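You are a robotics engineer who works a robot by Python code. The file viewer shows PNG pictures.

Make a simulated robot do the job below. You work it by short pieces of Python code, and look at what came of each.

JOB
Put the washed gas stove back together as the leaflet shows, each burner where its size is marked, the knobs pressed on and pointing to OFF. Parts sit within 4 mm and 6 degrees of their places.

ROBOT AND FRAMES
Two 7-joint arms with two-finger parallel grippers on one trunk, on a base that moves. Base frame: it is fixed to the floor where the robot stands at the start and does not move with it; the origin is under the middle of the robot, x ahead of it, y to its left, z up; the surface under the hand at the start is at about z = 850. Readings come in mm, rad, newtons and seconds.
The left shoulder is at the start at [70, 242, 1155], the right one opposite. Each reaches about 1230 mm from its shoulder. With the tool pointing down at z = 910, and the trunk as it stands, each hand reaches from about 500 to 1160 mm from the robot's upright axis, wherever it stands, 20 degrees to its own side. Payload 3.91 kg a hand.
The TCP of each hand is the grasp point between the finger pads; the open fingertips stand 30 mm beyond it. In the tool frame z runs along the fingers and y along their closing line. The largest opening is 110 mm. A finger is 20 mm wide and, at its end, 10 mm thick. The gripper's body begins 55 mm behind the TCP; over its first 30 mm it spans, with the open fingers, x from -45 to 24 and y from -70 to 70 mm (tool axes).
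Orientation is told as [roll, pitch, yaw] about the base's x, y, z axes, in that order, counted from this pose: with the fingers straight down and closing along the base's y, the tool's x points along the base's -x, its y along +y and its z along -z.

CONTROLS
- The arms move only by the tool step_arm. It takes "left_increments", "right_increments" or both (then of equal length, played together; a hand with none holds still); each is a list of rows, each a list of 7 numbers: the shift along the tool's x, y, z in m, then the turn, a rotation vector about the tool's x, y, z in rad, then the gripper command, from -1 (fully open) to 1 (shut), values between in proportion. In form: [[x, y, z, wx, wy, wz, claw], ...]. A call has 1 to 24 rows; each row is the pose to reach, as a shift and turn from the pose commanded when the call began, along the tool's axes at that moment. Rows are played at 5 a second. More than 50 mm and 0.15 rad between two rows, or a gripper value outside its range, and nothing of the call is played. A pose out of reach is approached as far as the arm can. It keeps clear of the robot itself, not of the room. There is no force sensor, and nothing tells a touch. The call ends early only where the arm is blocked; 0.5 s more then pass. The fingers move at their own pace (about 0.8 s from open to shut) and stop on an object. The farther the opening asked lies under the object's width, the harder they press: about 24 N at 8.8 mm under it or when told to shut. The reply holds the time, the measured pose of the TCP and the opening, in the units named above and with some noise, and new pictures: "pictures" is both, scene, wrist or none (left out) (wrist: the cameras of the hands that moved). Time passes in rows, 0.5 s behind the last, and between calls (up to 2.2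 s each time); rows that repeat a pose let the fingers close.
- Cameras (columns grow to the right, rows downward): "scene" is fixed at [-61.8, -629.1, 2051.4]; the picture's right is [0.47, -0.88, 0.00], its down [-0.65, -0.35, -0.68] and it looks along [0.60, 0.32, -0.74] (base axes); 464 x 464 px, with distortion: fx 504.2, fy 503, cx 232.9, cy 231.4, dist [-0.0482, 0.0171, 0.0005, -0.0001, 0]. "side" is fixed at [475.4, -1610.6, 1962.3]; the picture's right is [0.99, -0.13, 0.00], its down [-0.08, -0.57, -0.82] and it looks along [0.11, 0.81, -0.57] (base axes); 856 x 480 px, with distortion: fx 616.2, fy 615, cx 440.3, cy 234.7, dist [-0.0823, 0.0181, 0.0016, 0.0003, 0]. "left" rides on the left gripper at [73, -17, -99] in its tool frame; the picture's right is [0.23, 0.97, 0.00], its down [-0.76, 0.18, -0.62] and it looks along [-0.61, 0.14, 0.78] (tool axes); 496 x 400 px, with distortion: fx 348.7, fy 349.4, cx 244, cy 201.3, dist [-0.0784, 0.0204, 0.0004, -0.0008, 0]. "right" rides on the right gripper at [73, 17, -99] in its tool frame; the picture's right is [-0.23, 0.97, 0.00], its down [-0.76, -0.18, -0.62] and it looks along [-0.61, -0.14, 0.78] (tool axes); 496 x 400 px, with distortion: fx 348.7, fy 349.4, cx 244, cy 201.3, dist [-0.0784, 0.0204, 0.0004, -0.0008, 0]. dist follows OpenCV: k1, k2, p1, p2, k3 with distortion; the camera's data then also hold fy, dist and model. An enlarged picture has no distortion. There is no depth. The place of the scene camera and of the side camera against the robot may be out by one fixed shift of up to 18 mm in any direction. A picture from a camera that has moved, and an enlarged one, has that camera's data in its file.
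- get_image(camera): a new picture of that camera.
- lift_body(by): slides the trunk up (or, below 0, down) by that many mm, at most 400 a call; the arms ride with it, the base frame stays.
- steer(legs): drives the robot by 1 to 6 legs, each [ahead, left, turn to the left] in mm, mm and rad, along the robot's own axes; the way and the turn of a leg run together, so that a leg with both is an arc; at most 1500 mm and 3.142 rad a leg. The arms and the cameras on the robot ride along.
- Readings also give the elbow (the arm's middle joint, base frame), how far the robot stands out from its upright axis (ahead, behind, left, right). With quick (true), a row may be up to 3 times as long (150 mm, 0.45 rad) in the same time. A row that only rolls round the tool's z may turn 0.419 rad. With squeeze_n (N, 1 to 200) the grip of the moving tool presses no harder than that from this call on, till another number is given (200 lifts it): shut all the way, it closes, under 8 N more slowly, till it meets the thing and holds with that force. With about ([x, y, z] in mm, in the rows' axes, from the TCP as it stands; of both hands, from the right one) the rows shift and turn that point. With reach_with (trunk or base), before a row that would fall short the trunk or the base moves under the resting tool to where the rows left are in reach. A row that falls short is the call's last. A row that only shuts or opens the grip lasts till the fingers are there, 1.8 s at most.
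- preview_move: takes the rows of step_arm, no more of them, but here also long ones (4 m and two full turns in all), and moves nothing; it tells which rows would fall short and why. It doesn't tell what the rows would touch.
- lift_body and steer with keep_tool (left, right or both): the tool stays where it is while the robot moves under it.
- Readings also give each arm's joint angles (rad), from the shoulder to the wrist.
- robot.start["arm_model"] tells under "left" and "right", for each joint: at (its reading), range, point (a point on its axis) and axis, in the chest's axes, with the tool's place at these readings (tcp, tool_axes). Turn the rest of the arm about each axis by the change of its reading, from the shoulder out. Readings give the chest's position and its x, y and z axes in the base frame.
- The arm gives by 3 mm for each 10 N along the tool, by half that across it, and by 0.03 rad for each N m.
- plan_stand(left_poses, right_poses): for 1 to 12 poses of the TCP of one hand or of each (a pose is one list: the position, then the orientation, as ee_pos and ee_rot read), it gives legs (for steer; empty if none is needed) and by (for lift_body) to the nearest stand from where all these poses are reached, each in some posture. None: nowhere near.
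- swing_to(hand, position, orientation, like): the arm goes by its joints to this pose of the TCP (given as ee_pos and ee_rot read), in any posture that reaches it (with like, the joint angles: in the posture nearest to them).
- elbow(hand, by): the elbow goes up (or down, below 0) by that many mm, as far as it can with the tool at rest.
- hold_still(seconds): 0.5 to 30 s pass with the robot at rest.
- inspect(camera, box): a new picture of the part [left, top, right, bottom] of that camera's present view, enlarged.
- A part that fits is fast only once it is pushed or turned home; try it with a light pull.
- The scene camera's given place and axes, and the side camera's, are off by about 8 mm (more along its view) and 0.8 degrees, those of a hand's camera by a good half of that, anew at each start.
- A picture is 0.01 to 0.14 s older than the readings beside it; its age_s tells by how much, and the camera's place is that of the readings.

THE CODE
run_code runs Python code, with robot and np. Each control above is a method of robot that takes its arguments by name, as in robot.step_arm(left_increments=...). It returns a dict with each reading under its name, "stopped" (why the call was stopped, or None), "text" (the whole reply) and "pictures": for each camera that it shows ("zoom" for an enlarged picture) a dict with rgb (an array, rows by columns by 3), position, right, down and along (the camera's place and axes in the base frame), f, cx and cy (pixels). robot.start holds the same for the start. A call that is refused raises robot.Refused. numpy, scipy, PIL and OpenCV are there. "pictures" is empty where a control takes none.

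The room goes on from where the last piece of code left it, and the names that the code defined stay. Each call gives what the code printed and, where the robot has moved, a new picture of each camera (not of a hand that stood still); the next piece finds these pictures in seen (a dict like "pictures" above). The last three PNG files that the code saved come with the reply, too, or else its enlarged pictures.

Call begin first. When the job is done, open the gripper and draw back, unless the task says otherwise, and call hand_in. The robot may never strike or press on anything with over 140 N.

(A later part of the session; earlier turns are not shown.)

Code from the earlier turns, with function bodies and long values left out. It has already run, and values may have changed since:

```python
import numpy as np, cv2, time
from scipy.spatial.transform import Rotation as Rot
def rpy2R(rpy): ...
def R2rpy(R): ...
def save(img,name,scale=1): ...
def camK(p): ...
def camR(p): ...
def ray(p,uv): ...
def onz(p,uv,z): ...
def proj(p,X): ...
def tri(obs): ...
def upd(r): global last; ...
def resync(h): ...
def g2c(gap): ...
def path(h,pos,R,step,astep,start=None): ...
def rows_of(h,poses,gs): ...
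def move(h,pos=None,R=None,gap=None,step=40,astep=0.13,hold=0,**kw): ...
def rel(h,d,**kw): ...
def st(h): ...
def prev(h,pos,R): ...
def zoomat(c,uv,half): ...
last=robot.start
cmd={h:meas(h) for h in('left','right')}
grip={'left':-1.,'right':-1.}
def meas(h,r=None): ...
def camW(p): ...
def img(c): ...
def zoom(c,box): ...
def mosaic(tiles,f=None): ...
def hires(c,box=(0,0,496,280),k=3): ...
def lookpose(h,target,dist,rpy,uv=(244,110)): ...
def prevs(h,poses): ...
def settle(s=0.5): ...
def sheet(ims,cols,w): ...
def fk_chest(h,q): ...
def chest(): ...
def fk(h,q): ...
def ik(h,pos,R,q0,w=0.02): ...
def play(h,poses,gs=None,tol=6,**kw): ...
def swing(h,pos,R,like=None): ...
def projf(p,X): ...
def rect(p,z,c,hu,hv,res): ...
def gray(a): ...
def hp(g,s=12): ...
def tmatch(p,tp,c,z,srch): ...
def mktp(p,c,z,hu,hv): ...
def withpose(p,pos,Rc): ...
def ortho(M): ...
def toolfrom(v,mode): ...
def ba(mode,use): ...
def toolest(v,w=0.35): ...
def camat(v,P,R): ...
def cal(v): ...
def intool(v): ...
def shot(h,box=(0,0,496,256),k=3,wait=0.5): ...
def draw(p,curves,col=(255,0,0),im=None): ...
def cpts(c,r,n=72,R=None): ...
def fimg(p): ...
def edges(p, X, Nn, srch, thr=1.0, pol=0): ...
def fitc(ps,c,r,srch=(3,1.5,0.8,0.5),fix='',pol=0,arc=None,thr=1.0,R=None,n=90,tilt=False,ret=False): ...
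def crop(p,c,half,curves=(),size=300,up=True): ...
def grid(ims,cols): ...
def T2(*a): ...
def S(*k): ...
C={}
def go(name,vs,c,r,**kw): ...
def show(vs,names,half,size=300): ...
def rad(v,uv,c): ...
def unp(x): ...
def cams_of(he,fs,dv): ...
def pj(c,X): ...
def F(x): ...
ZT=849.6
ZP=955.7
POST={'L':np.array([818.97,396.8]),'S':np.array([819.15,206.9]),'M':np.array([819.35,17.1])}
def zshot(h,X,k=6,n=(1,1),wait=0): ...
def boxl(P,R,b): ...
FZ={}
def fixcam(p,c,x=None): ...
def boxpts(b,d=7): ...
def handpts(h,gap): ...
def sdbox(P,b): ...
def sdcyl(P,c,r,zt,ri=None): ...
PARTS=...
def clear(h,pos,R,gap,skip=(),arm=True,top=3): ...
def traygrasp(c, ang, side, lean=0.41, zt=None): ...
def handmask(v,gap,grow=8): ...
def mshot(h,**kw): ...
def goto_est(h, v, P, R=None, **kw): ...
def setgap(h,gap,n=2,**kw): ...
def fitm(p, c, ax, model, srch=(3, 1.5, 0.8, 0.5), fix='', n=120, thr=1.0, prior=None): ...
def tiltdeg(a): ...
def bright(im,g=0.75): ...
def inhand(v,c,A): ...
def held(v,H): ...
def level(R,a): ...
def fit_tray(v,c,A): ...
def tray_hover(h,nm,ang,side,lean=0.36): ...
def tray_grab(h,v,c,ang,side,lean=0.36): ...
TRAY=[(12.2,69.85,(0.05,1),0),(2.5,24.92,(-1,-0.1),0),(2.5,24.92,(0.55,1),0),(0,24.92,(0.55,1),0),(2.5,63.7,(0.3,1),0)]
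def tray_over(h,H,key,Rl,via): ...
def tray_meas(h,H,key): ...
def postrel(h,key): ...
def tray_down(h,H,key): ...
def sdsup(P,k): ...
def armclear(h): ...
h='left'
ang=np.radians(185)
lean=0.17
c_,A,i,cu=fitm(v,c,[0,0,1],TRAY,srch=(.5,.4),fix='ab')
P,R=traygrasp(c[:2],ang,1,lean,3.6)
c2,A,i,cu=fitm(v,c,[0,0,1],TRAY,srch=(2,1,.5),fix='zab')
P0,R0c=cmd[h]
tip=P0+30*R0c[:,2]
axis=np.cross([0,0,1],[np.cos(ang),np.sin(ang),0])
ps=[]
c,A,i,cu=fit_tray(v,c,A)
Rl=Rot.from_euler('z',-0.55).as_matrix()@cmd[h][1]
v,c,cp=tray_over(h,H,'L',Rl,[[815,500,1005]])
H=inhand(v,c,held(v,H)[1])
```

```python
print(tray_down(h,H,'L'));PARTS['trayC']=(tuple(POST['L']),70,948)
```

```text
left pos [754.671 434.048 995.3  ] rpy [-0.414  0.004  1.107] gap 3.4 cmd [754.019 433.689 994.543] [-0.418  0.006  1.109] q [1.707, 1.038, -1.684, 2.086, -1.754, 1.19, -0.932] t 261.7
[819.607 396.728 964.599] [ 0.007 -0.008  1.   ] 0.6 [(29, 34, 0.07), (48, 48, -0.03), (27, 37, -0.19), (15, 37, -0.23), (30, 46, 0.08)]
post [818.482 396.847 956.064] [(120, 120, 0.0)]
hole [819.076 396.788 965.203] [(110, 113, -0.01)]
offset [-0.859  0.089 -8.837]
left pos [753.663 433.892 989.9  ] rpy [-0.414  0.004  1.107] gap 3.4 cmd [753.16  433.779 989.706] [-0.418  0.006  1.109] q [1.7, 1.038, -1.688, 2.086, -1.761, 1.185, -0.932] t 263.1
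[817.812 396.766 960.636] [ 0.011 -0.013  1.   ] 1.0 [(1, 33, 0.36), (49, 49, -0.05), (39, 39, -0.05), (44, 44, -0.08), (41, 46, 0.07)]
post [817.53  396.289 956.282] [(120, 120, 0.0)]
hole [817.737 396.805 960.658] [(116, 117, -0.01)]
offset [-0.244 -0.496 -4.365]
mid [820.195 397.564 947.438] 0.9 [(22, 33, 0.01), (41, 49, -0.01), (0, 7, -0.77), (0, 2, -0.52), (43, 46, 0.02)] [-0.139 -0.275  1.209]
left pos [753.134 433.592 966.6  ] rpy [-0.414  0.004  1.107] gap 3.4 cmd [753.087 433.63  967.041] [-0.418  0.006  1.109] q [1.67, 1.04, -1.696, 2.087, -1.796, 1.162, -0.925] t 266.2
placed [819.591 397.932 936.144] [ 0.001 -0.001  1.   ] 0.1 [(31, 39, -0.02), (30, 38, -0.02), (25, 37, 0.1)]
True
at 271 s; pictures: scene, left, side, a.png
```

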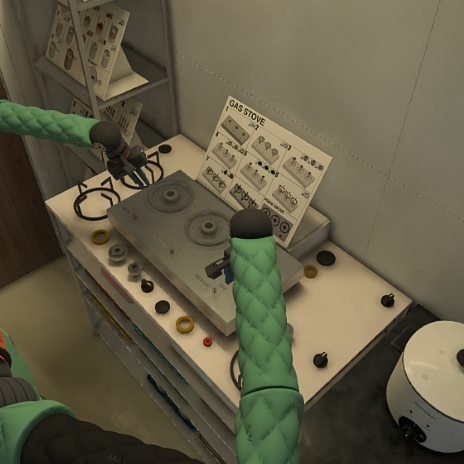

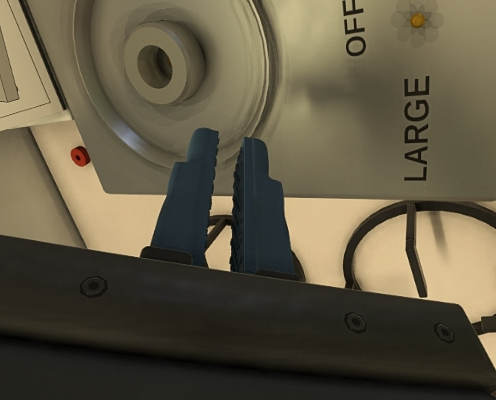

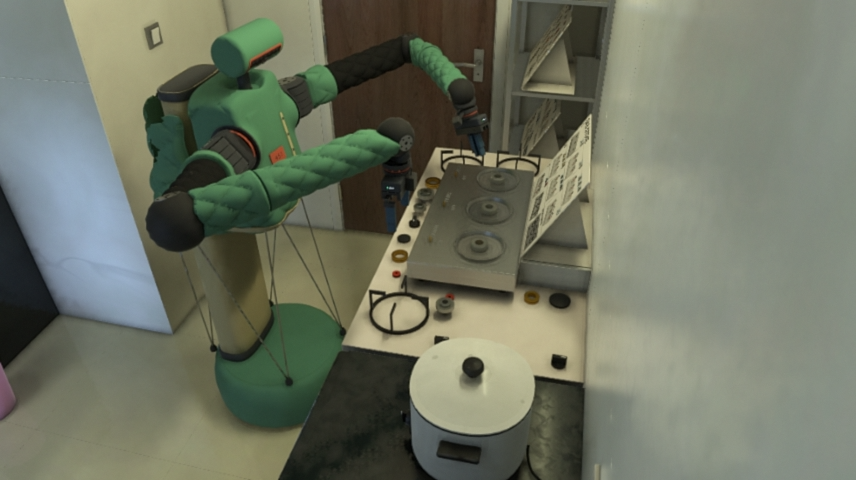

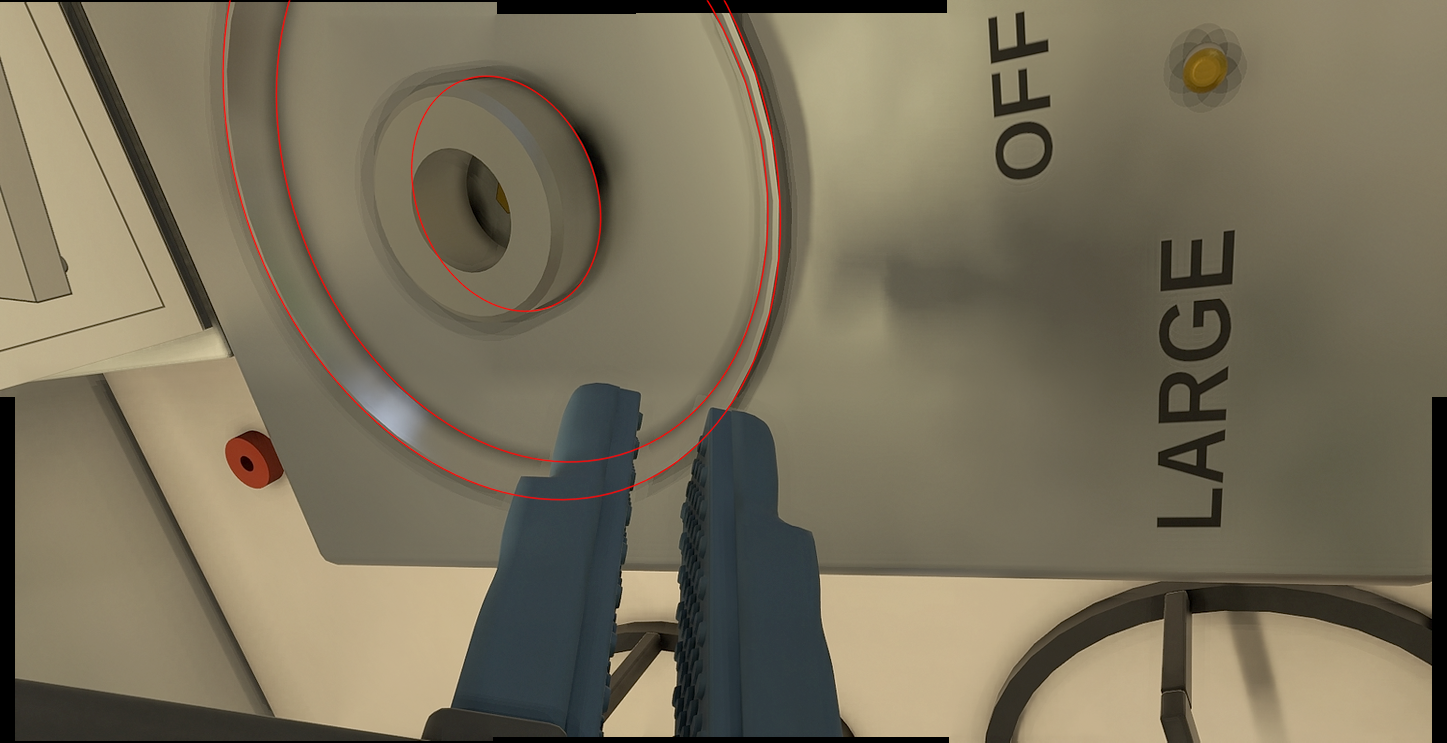

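```python
src13 = r'''
def rgrasp(c,ztip,yaw=0,pitch=-0.3,up=5):
    # centre line of the pads crosses the part's axis 'up' mm above the finger ends
    R=rpy2R([0,pitch,yaw]);return np.r_[c[0],c[1],ztip+up]-(30-up/np.cos(pitch))*R[:,2],R
'''
open('h13.py','w').write(src13); exec(src13)
h='left'
P,R=rgrasp(PARTS['bodyL'][0],ZT+21.5,0,-0.3);print(P,clear(h,P,R,74,skip=('bodyL',)))
move(h,[620,380,1060],R,gap=74,step=25);print(prevs(h,[(P,R)]))
move(h,P+[-25,0,90],R,step=20);v0=mshot(h);st(h)
move(h,P-35*R[:,2],R,step=15);v=mshot(h);st(h)
save(bright(v0['rgb']),'a.png');save(bright(v['rgb']),'b.png')
for vv in (v0,v):
    c,A,i,cu=fitm(vv,np.r_[PARTS['bodyL'][0],888.8],[0,0,1],[(0,7.94,None,0)],fix='ab');print(c,i)
    for nm,dz,r,arc in(('boss',0,18.2,(-1,1)),('fltop',-6.3,28.9,(0.1,1)),('fltop near',-6.3,28.9,(-1,-.1)),('flbot',-19,28.9,(-1,-.4))):
        print(nm,(fitc([vv],c+[0,0,dz],r,srch=(2,1,.5),fix='uv' if arc[0]<-0.5 and arc[1]>0.5 else 'uvr',arc=arc)[0]-np.r_[c,0]).round(2))
```

```text
[576.281 362.3   899.76 ] ([(13.1, 'fing', 'bodyS'), (34.8, 'fing', 'crL'), (38.3, 'fing', 'stove')], (array([ 1.73,  0.92, -1.91,  2.41, -1.97,  1.34, -1.58]), np.float64(0.0)))
every row is in reach
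left pos [551.682 361.957 990.2  ] rpy [ 0.    -0.294 -0.001] gap 73.9 cmd [551.281 362.3   989.76 ] [-0.  -0.3  0. ] q [1.806, 0.958, -1.754, 2.487, -1.785, 1.459, -1.592] t 274.6
left pos [567.374 363.018 933.3  ] rpy [-0.    -0.298 -0.003] gap 73.9 cmd [565.938 362.3   933.197] [-0.  -0.3  0. ] q [1.724, 0.946, -1.817, 2.454, -1.915, 1.41, -1.588] t 276.4
[583.295 362.458 888.997] [(120, 120, 0.0)]
boss [ 0.    0.   -0.22 18.31]
fltop [ 0.    0.   -6.28 28.9 ]
fltop near [ 0.    0.   -6.04 28.9 ]
flbot [  0.     0.   -17.17  28.9 ]
[583.415 362.422 889.136] [(120, 120, -0.0)]
boss [ 0.    0.   -0.24 18.32]
fltop [ 0.    0.   -6.24 28.9 ]
fltop near [ 0.    0.   -5.98 28.9 ]
flbot [  0.     0.   -17.01  28.9 ]
at 276 s; pictures: scene, left, side, a.png, b.png
```

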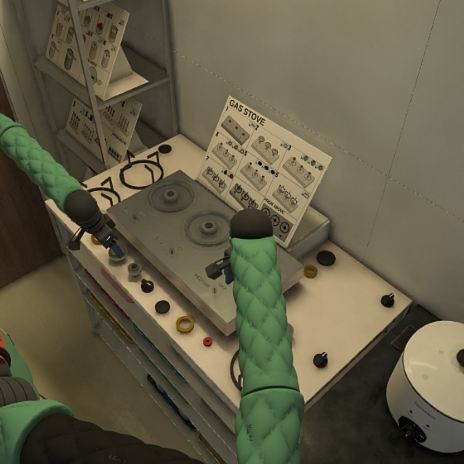

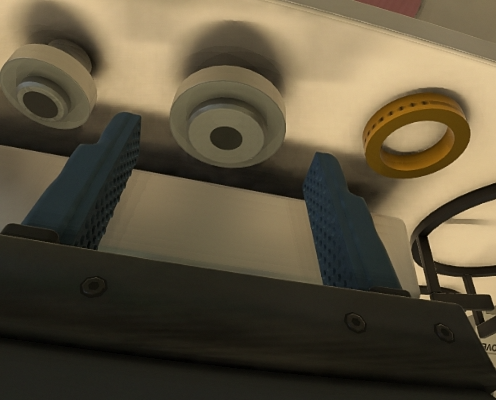

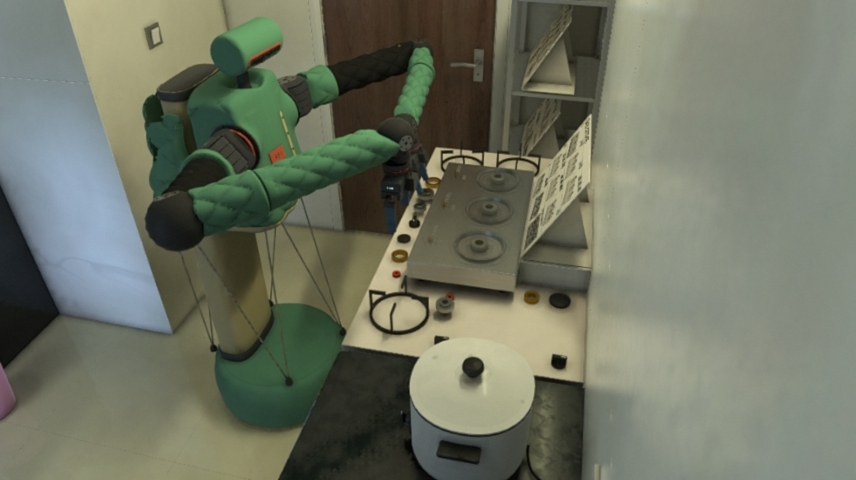

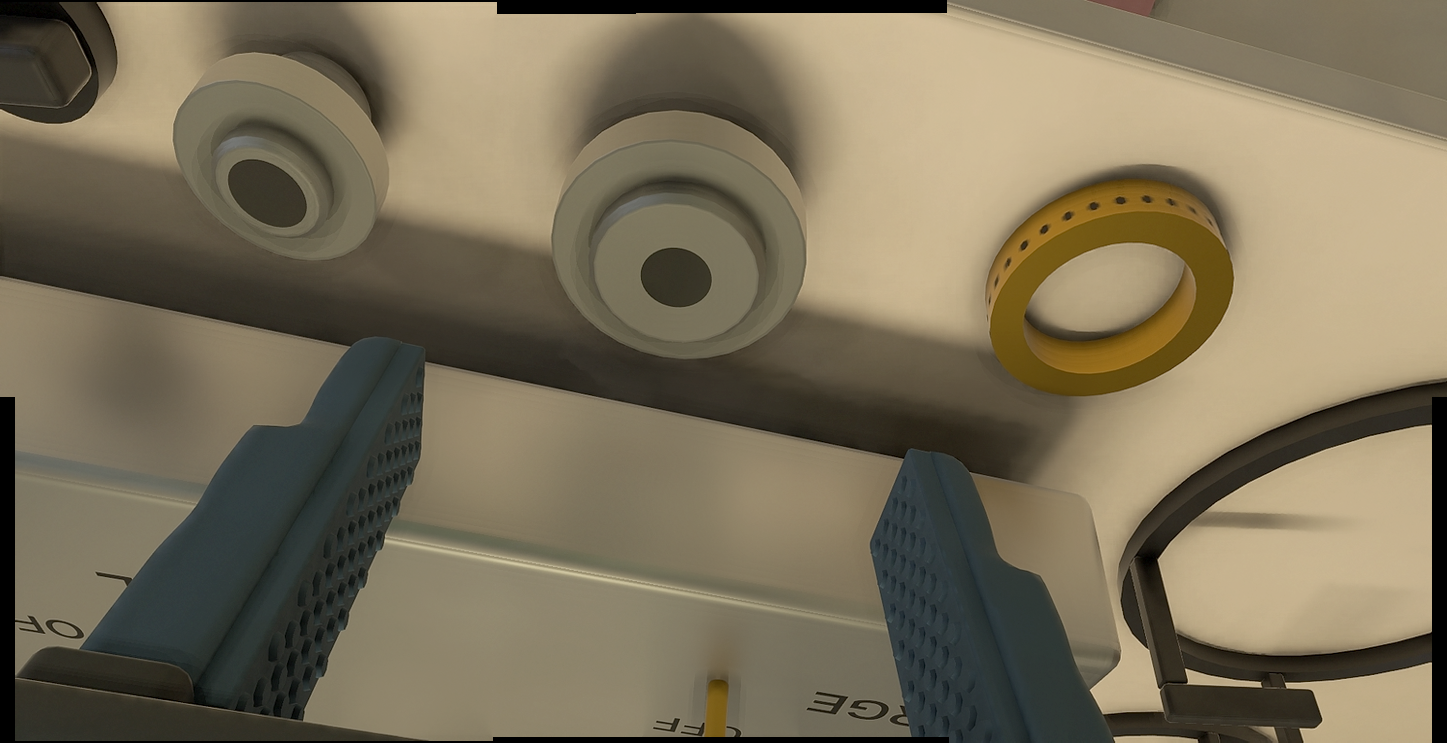

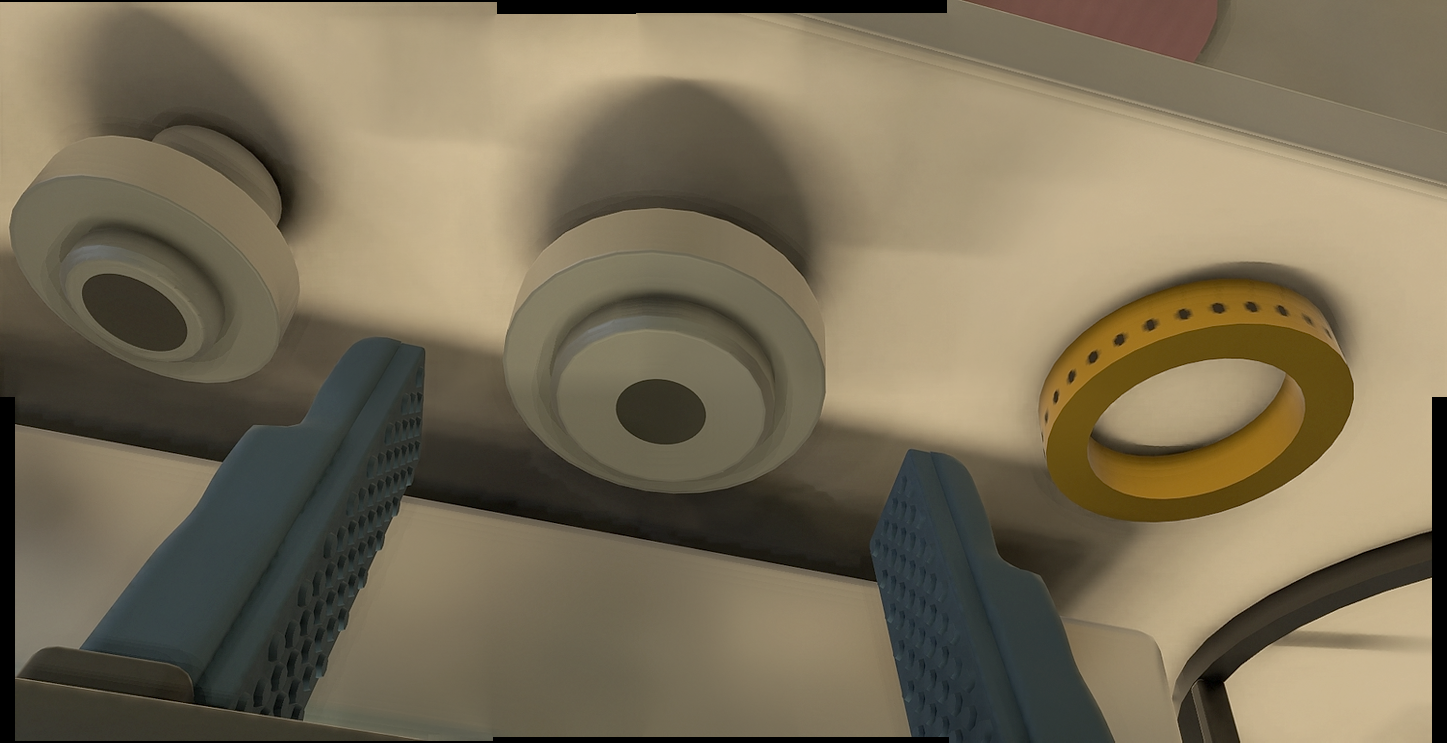

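```python
cS,A,i,cu=fitm(v,np.r_[PARTS['bodyS'][0],888.8],[0,0,1],[(0,7.94,None,0)],fix='ab');print(cS,i)
for z in(-39.2,-37.7): print(z,fitc([v],cS+[0,0,z],12,srch=(2,1,.5),fix='uvz',arc=(-1,-.6)))
sd6=FZ['side','dotS'];sd7=FZ['side','dotM']
save(np.hstack([crop(fixcam(sd6,'side'),C['dotS'][:3]-[0,0,20],35,[cpts(C['dotS'][:3]-[0,0,z],r) for z,r in((17.1,21),(39.2,12))],600),crop(fixcam(sd7,'side'),C['dotM'][:3]-[0,0,20],35,[cpts(C['dotM'][:3]-[0,0,z],r) for z,r in((17.1,25),(39.2,12))],600)]),'b.png')
def BODY(R_): return [(0,7.94,None,0),(-0.22,R_-10.68,None,0),(-6.2,R_-0.1,None,0),(-17.1,R_-0.1,(-1,-.3),0)]
c,A,i,cu=fitm(v,np.r_[PARTS['bodyL'][0],888.8],[0,0,1],BODY(29),srch=(1,.5));print(c,A,i)
P,R=rgrasp(c,c[2]-18,0,-0.3)
goto_est(h,v,P-15*R[:,2],R,step=8);goto_est(h,v,P,R,step=5)
v=mshot(h);st(h)
c,A,i,cu=fitm(v,c,[0,0,1],BODY(29),srch=(2,1,.5));print(c,A,i,inhand(v,c,A))
save(bright(draw(v,cu)),'a.png')
```

```text
[585.301 274.43  888.978] [(120, 120, -0.0)]
-39.2 (array([585.301, 274.43 , 849.778,   9.643]), [(19, 0.15)])
-37.7 (array([585.301, 274.43 , 851.278,  10.876]), [(25, 0.09)])
[583.652 362.444 888.894] [-0.001  0.     1.   ] [(120, 120, -0.01), (120, 120, -0.01), (114, 120, 0.02), (40, 40, -0.01)]
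left pos [575.348 361.891 900.5  ] rpy [ 0.002 -0.301  0.003] gap 73.9 cmd [575.113 361.739 899.605] [ 0.    -0.303  0.003] q [1.696, 0.932, -1.859, 2.431, -1.979, 1.384, -1.578] t 278.8
[582.656 362.067 889.033] [0. 0. 1.] [(120, 120, -0.01), (116, 120, -0.02), (110, 120, 0.02), (38, 39, -0.02)] (array([-3.779,  0.279, 13.553]), array([-0.297,  0.002, -0.955]))
at 279 s; pictures: scene, left, side, b.png, a.png
```

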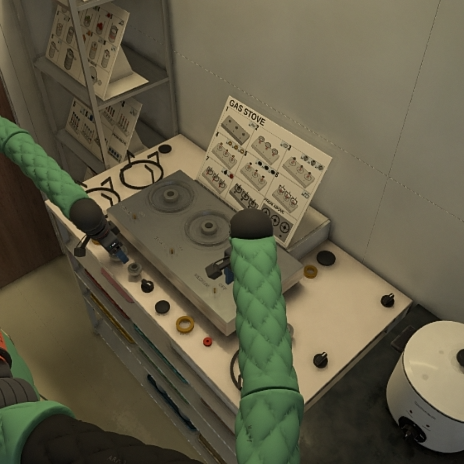

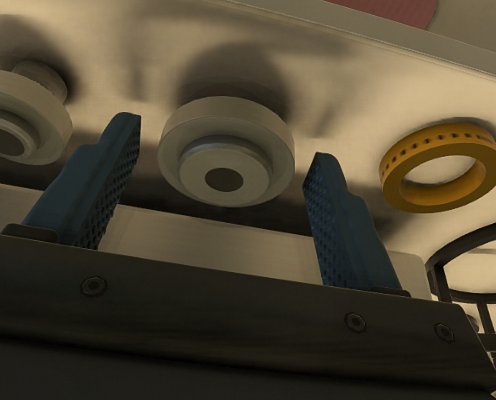

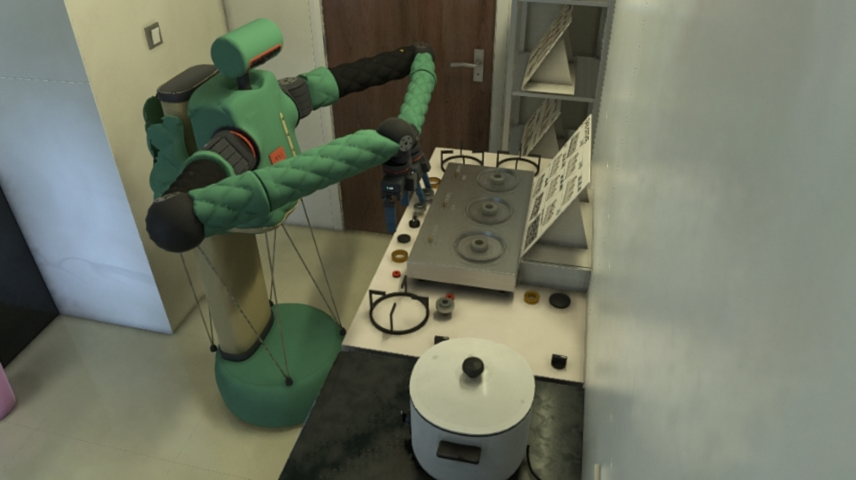

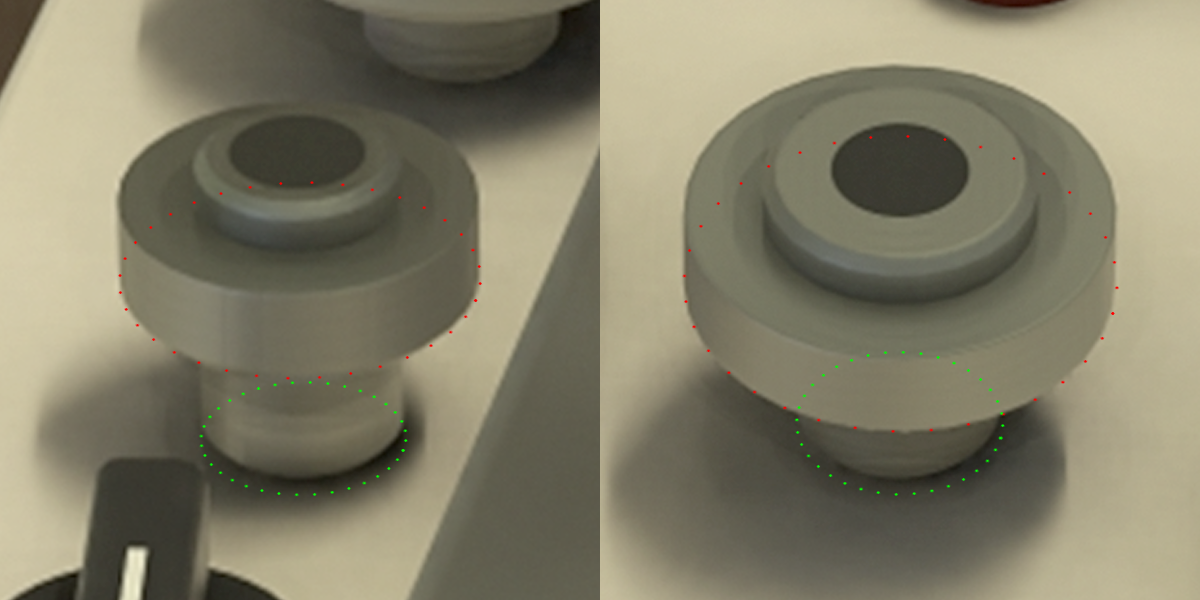

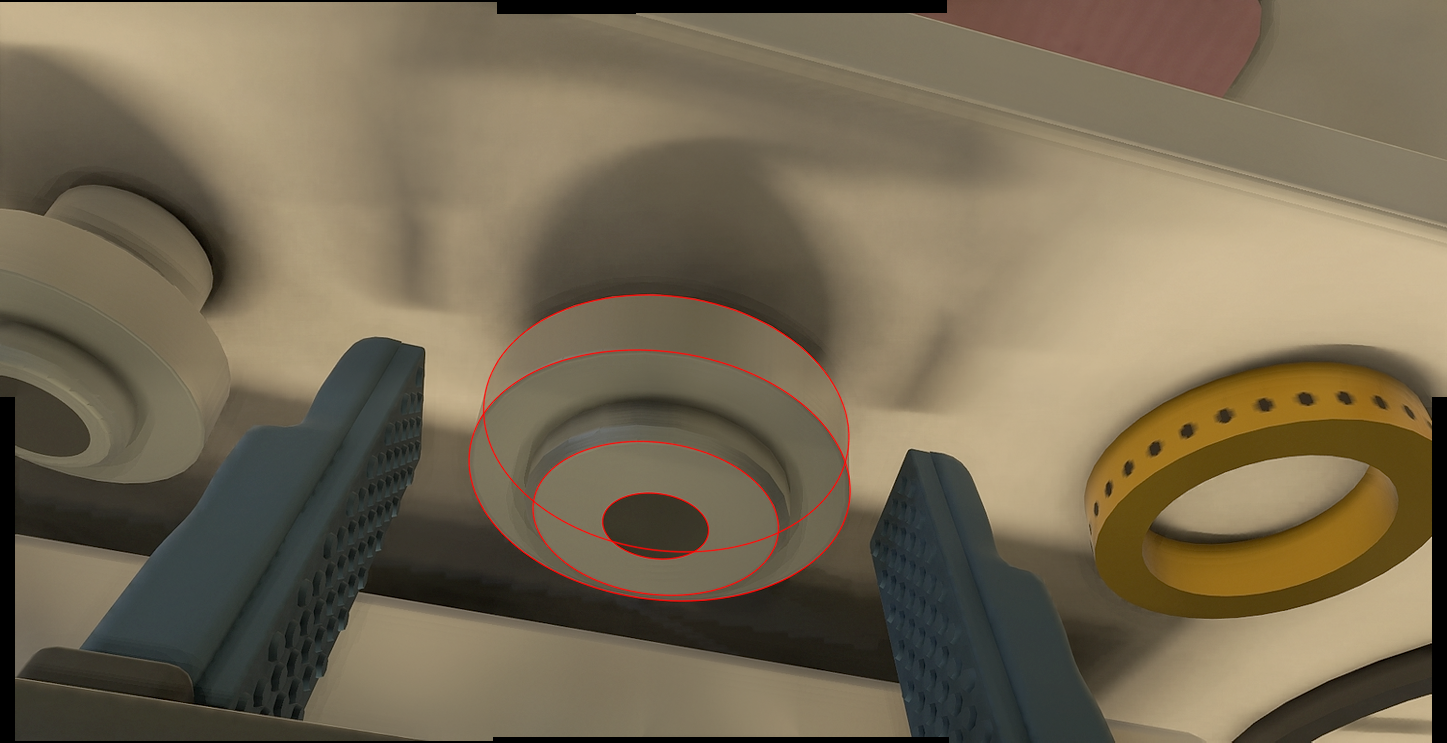

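```python
def close_on(h,w):
    g0=55*(1-grip[h]);gs=[g for g in (w+6,w+2,w-2,w-6) if g<g0-1]
    play(h,[cmd[h]]*(len(gs)+2),[g2c(g) for g in gs]+[g2c(max(0,w-12))]*2)
    print('gap',last[h+'_finger_gap'])
close_on(h,58)
H=inhand(v,c,A)
rel(h,[0,0,10],step=5);rel(h,[-5,0,30],step=12)
v=mshot(h);c,A,i,cu=fitm(v,*held(v,H),BODY(29),srch=(2,1,.5));print(c,A,i);H=inhand(v,c,A);print(H)
rel(h,[0,0,130],step=25)
Rl=level(cmd[h][1],H[1])
move(h,np.r_[POST['L'],ZP+39+70]-Rl@H[0],Rl,step=25)
move(h,np.r_[POST['L'],ZP+39+20]-Rl@H[0],Rl,step=12)
POSTM=[(0,12.42,None,0),(0,22.05,None,0)]
def partmask(v,c,A,prof,grow=5):
    m=np.zeros(v['rgb'].shape[:2],np.uint8);e1=np.cross([0,1,0],A);e1/=np.linalg.norm(e1);B=np.c_[e1,np.cross(A,e1),A]
    for z0,z1,r in prof:
        P=np.vstack([cpts(c+z0*A,r,36,B),cpts(c+z1*A,r,36,B)]);cv2.fillConvexPoly(m,cv2.convexHull(projf(v,P).astype(np.int32)),1)
    q=dict(v);q['mask']=v['mask']&(cv2.dilate(m,np.ones((2*grow+1,2*grow+1),np.uint8))==0);return q
def body_meas(h,H,key,R_):
    v=mshot(h,box=(110,10,380,250),k=5)
    c,A,i,cu=fitm(v,*held(v,H),BODY(R_),srch=(2,1,.5));print('body',c,A,i)
    q=partmask(v,c,A,[(0,-6,R_-9),(-6,-17.2,R_),(-17,-39,12)])
    cp,_,i,cu0=fitm(q,np.r_[POST[key],ZP],[0,0,1],POSTM,srch=(2,1,.5,.3),fix='ab');print('post',cp,i)
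    cp2,_,i,_=fitm(q,np.r_[POST[key],ZP],[0,0,1],POSTM,srch=(2,1,.5,.3),fix='zab');print('post z fixed',cp2,i)
    tip=c-39.1*A;print('offset',cp-tip,cp2-tip)
    save(bright(draw(v,cu+cu0)),'a.png');return v,c,A,cp,cp2
v,c,A,cp,cp2=body_meas(h,H,'L',29)
```

```text
gap 57.1
[578.258 362.76  929.662] [0.004 0.    1.   ] [(120, 120, -0.01), (120, 120, -0.03), (72, 84, 0.05), (39, 39, 0.01)]
(array([-3.913,  0.079, 13.156]), array([-0.301, -0.001, -0.954]))
body [ 820.012  396.959 1014.696] [0.002 0.    1.   ] [(120, 120, -0.02), (114, 120, -0.04), (86, 88, 0.04), (35, 35, 0.01)]
post [819.168 396.159 954.498] [(83, 83, -0.07), (66, 66, 0.05)]
post z fixed [818.363 396.085 955.7  ] [(83, 83, -0.03), (63, 65, 0.18)]
offset [ -0.772  -0.795 -21.099] [ -1.577  -0.869 -19.896]
at 289 s; pictures: scene, left, side, a.png
```

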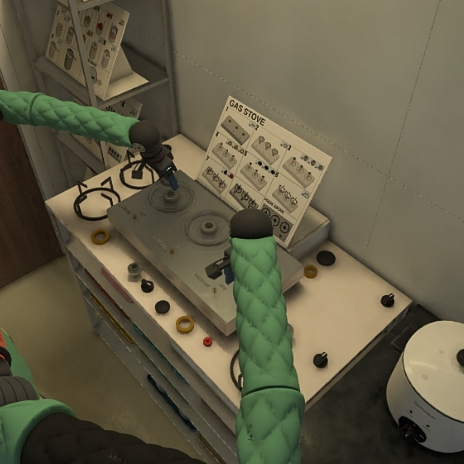

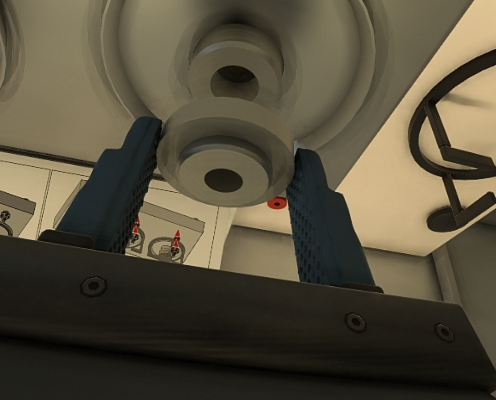

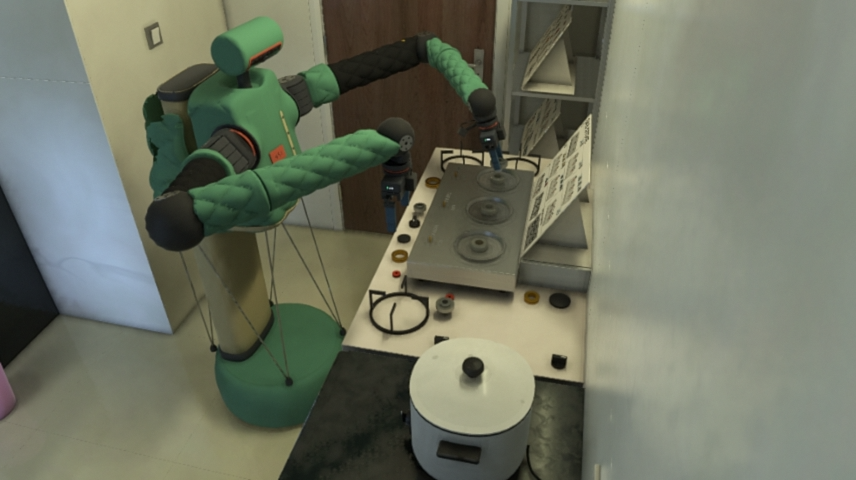

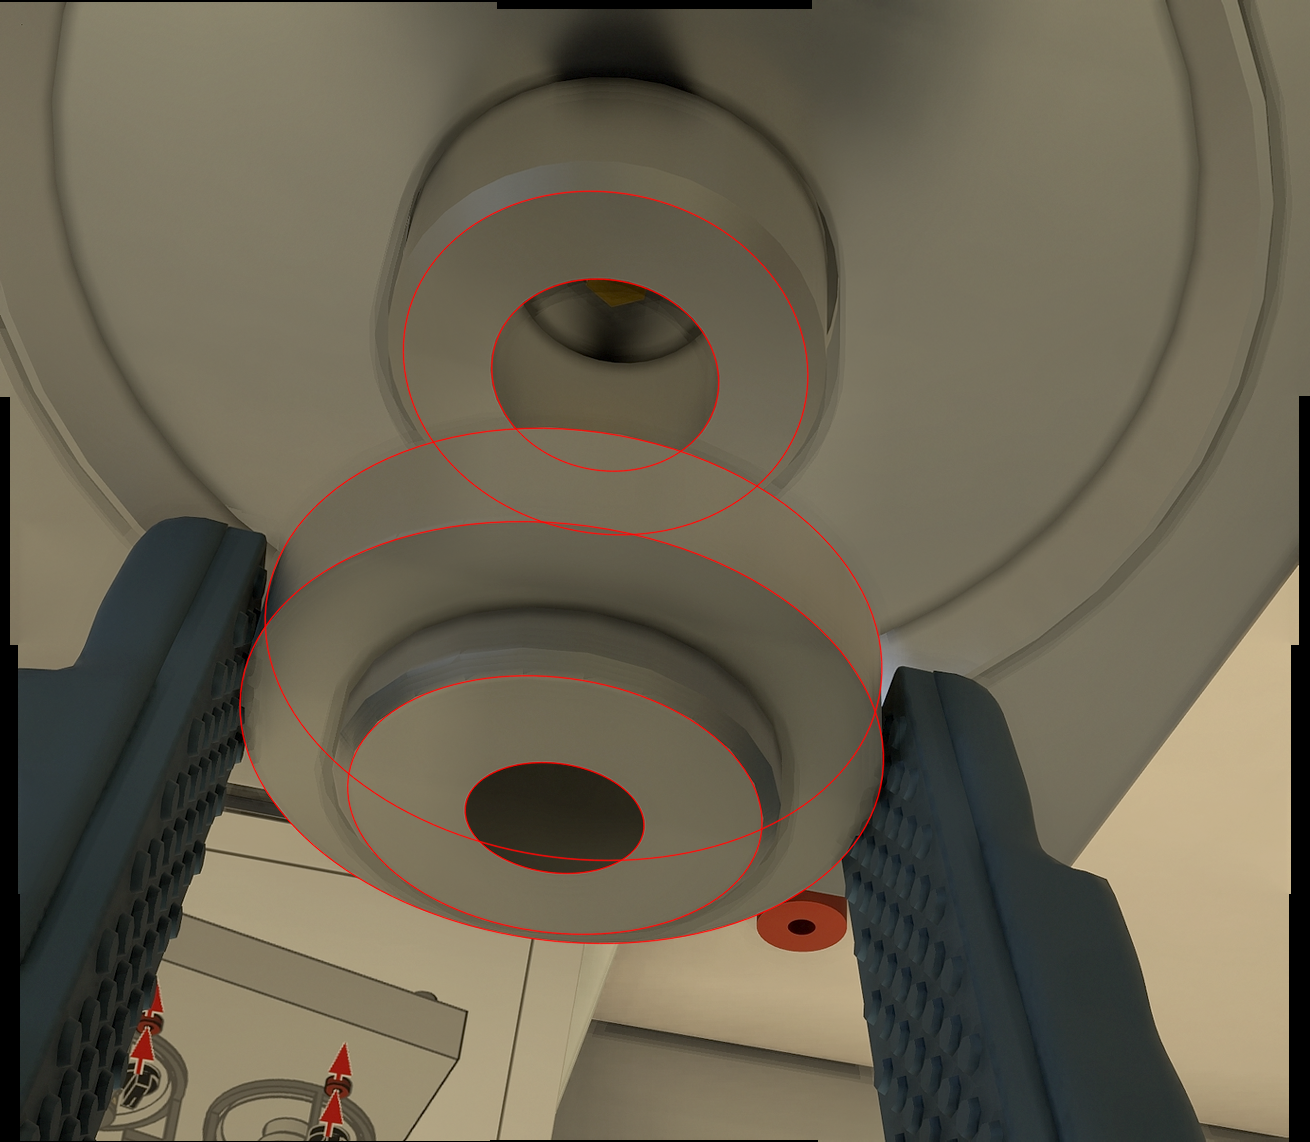

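```python
POSTM=[(0,12.42,None,0),(0,21.88,None,0)]
H=inhand(v,c,A)
rel(h,[-1.5,-0.85,-16],step=4)
v,c,A,cp,cp2=body_meas(h,H,'L',29);st(h)
```

```text
body [819.321 395.838 999.873] [0.001 0.    1.   ] [(120, 120, -0.02), (109, 120, -0.04), (79, 83, 0.04), (37, 37, 0.01)]
post [818.311 396.048 956.22 ] [(40, 41, 0.0), (40, 40, 0.01)]
post z fixed [818.679 396.074 955.7  ] [(40, 41, 0.02), (41, 41, -0.03)]
offset [-0.953  0.212 -4.552] [-0.586  0.239 -5.073]
left pos [ 811.265  395.241 1011.   ] rpy [-0.002 -0.303  0.003] gap 57.1 cmd [ 809.78   395.864 1010.069] [-0.001 -0.306  0.003] q [1.777, 0.843, -1.738, 1.916, -1.724, 1.367, -2.035] t 290.8
at 291 s; pictures: scene, left, side, a.png
```

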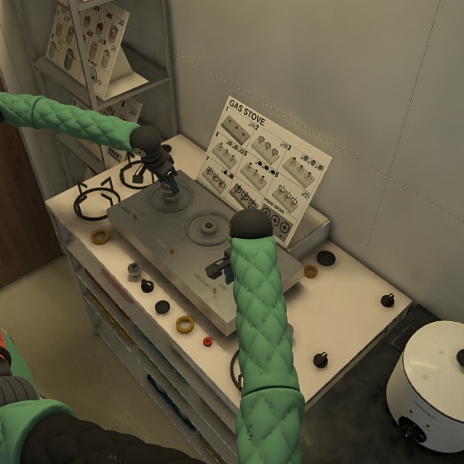

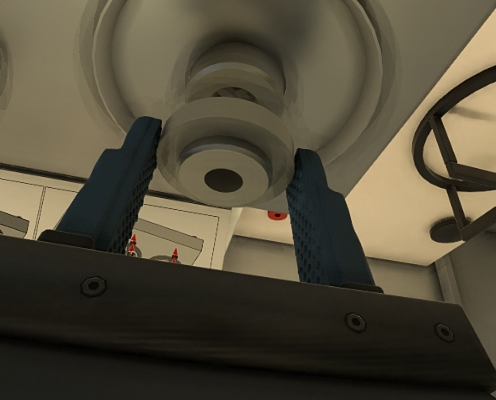

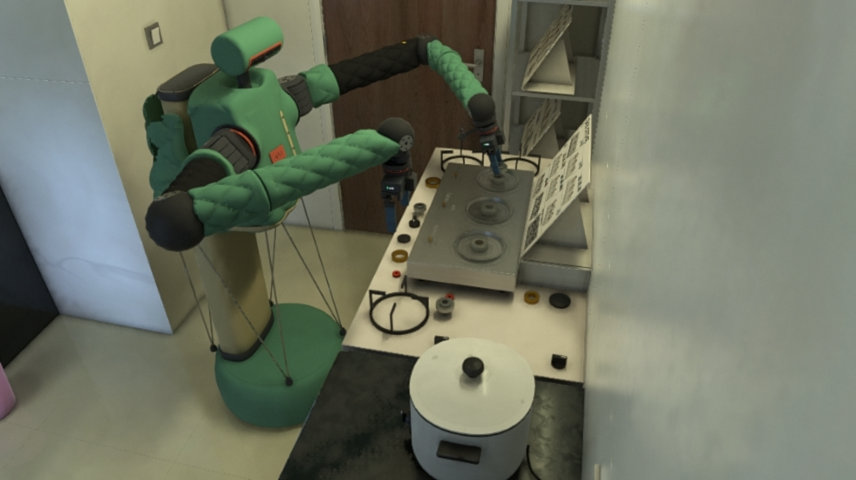

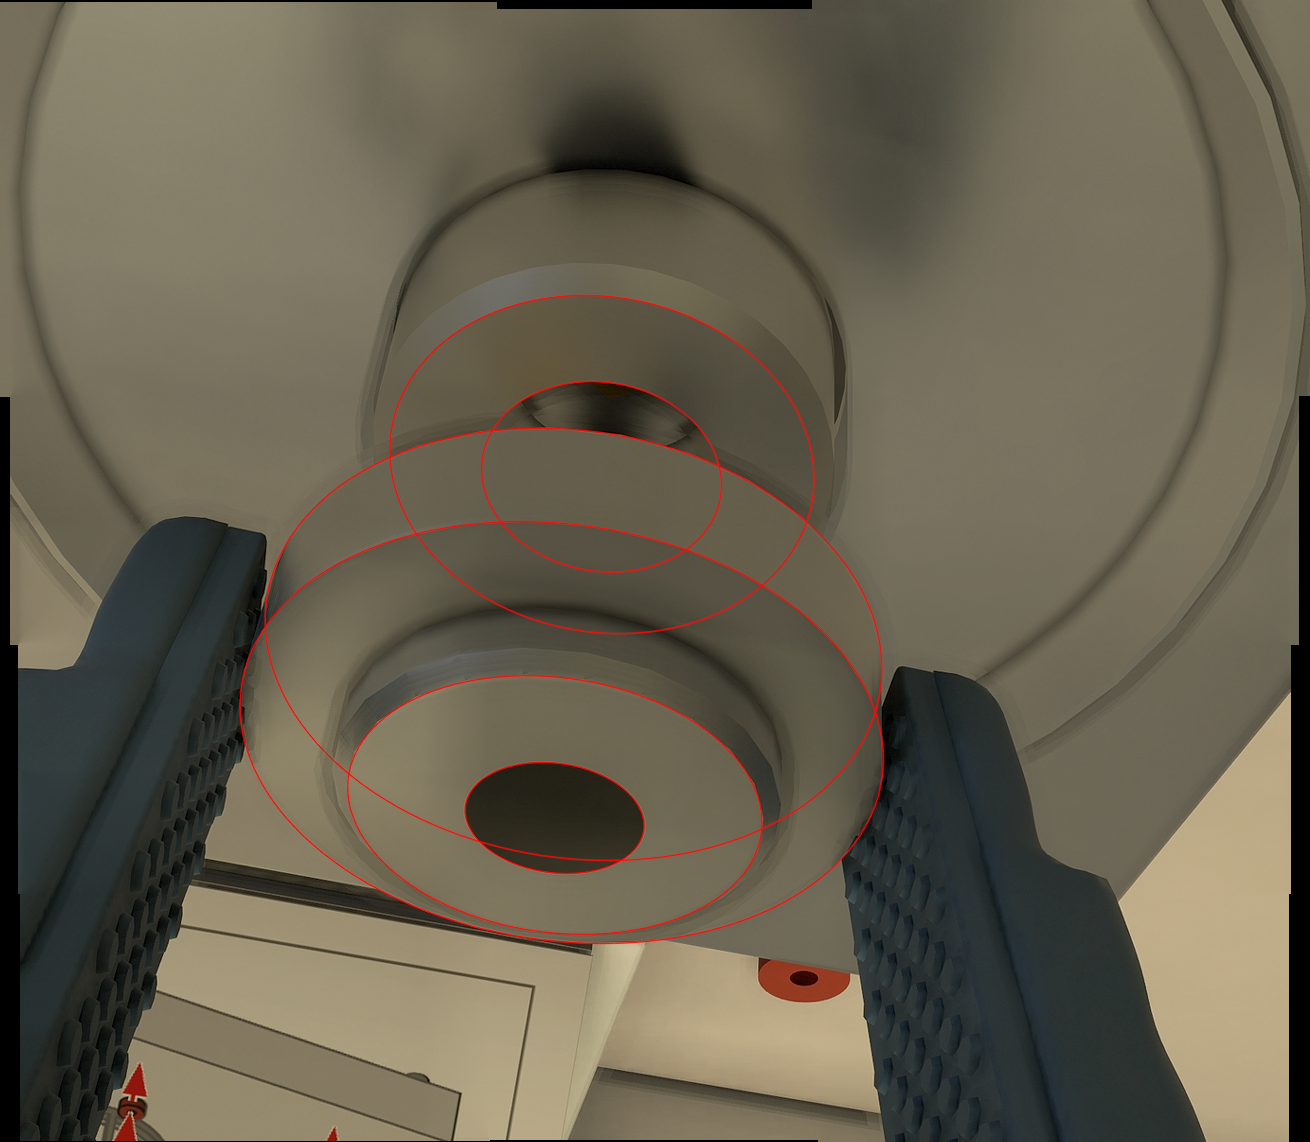

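```python
def body_z(h,H,R_):
    v=mshot(h,box=(170,90,320,215),k=3)
    c,A,i,cu=fitm(v,*held(v,H),BODY(R_),srch=(2,1,.5))
    print('top',c.round(2),'tilt',tiltdeg(A),'slip',(inhand(v,c,A)[0]-H[0]).round(2),'lag',(v['T'][0]-cmd[h][0]).round(2),[k[0] for k in i]);return c
rel(h,[-0.6,0.2,-3],step=3);rel(h,[0,0,-8],step=2);body_z(h,H,29)
rel(h,[0,0,-7],step=2);body_z(h,H,29)
for k in range(3):
    rel(h,[0,0,-3],step=1.5);c=body_z(h,H,29)
    if c[2]-(cmd[h][0]+cmd[h][1]@H[0])[2]>2.5: break
```

```text
top [818.05 397.22 988.41] tilt 0.3 slip [ 0.04 -0.02  0.01] lag [1.2  1.06 0.78] [120, 117, 69, 36]
top [817.05 396.38 981.5 ] tilt 0.1 slip [ 0.   -0.02  0.05] lag [0.15 0.18 0.88] [120, 116, 66, 36]
top [817.84 397.31 978.55] tilt 0.1 slip [ 0.01 -0.02  0.04] lag [0.95 1.11 0.93] [120, 110, 71, 36]
top [818.58 395.77 975.98] tilt 0.1 slip [ 0.01 -0.02  0.04] lag [ 1.67 -0.44  1.34] [120, 107, 66, 35]
top [818.77 395.58 975.92] tilt 0.0 slip [ 0.01 -0.01  0.04] lag [ 1.86 -0.61  4.27] [120, 108, 67, 36]
at 298 s; pictures: scene, left, side, 1092_zoom.png, 1095_zoom.png, 1098_zoom.png
```

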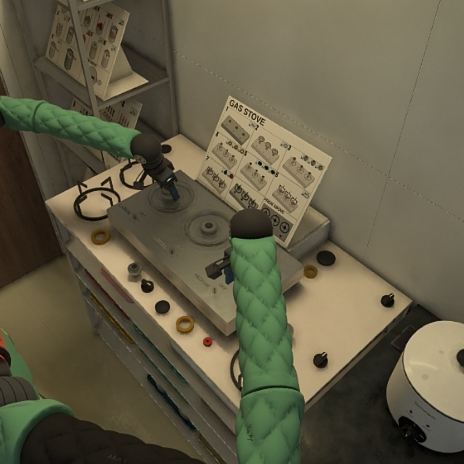

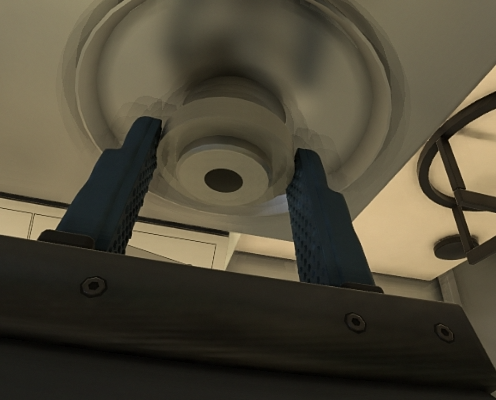

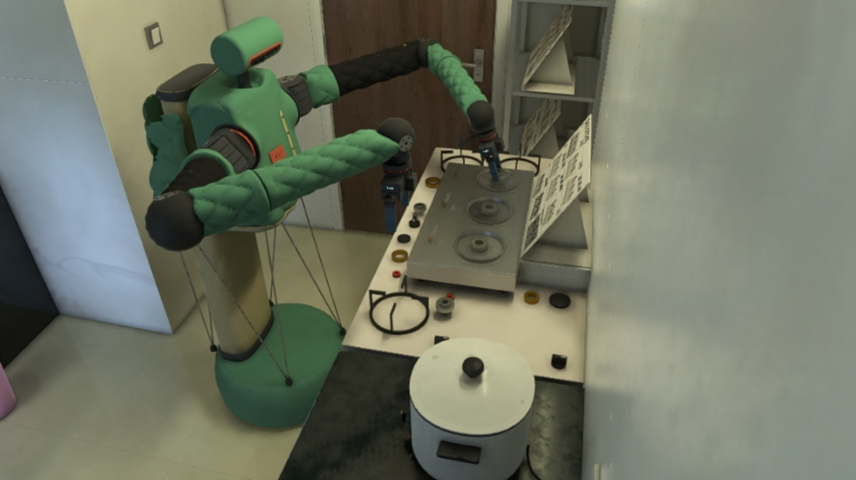

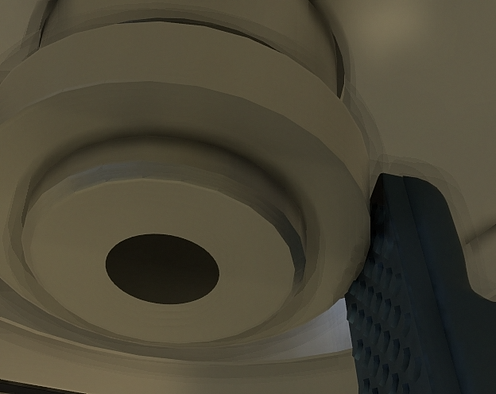

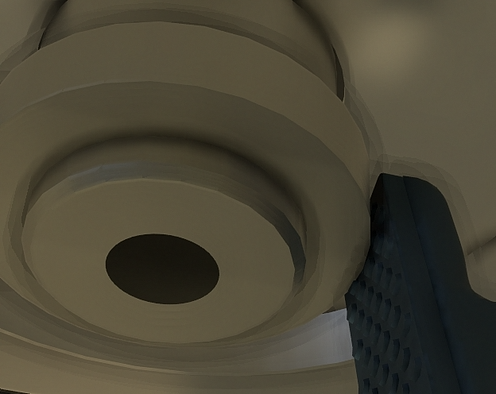

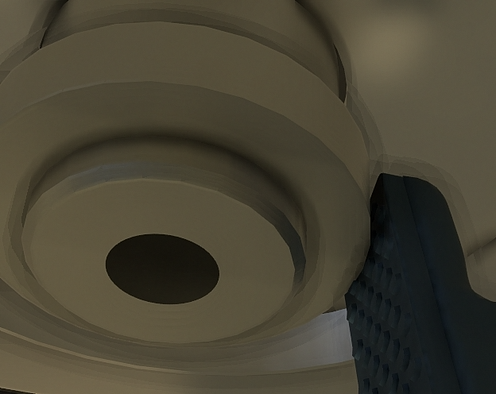

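```python
def release(h,gap,up=2.5,back=30):
    if up: rel(h,[0,0,up],step=2)
    g0=last[h+'_finger_gap']
    play(h,[cmd[h]]*4,[g2c(g0+3),g2c(min(gap,g0+7)),g2c(gap),g2c(gap)])
    rel(h,[0,0,12],step=5);rel(h,[0,0,back-12],step=12)
release(h,74)
v=mshot(h);c,A,i,cu=fitm(v,np.r_[POST['L'],976],[0,0,1],BODY(29),srch=(2,1,.5));print('placed',c,A,i)
SEAT={'L':c.copy()};PARTS['bodyL']=(tuple(POST['L']),29,976)
rel(h,[-30,0,30],step=20)
def body_hover(h,nm,R_,yaw=0,gap=None):
    gap=gap or 2*R_+16
    P,R=rgrasp(PARTS[nm][0],ZT+22,yaw,-0.3);print(P,clear(h,P,R,gap,skip=(nm,)))
    move(h,[P[0]+10,P[1],1030],R,gap=gap,step=25)
    move(h,P-50*R[:,2],R,step=15);v=mshot(h);st(h)
    c,A,i,cu=fitm(v,np.r_[PARTS[nm][0],888.8],[0,0,1],BODY(R_)[:1],fix='ab')
    c,A,i,cu=fitm(v,c,[0,0,1],BODY(R_),srch=(1,.5));print(c,A,i)
    save(bright(draw(v,cu)),'a.png');return v,c
v,c=body_hover(h,'bodyS',21)
```

```text
placed [818.298 396.531 976.436] [-0.002 -0.001  1.   ] [(120, 120, -0.01), (111, 120, -0.03), (87, 112, 0.04), (38, 39, 0.02)]
[578.081 274.1   900.26 ] ([(6.1, 'fing', 'knobC'), (36.5, 'fing', 'stove'), (41.2, 'body', 'stove')], (array([ 1.63,  0.73, -1.79,  2.36, -1.97,  1.44, -1.46]), np.float64(0.0)))
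left pos [564.418 274.824 949.1  ] rpy [ 0.002 -0.301  0.003] gap 57.9 cmd [563.305 274.1   948.027] [-0.  -0.3  0. ] q [1.742, 0.731, -1.785, 2.412, -1.869, 1.45, -1.421] t 309.0
[584.386 273.848 890.034] [-0.001 -0.     1.   ] [(120, 120, -0.0), (119, 120, -0.04), (118, 120, 0.02), (42, 42, -0.01)]
at 309 s; pictures: scene, left, side, a.png
```

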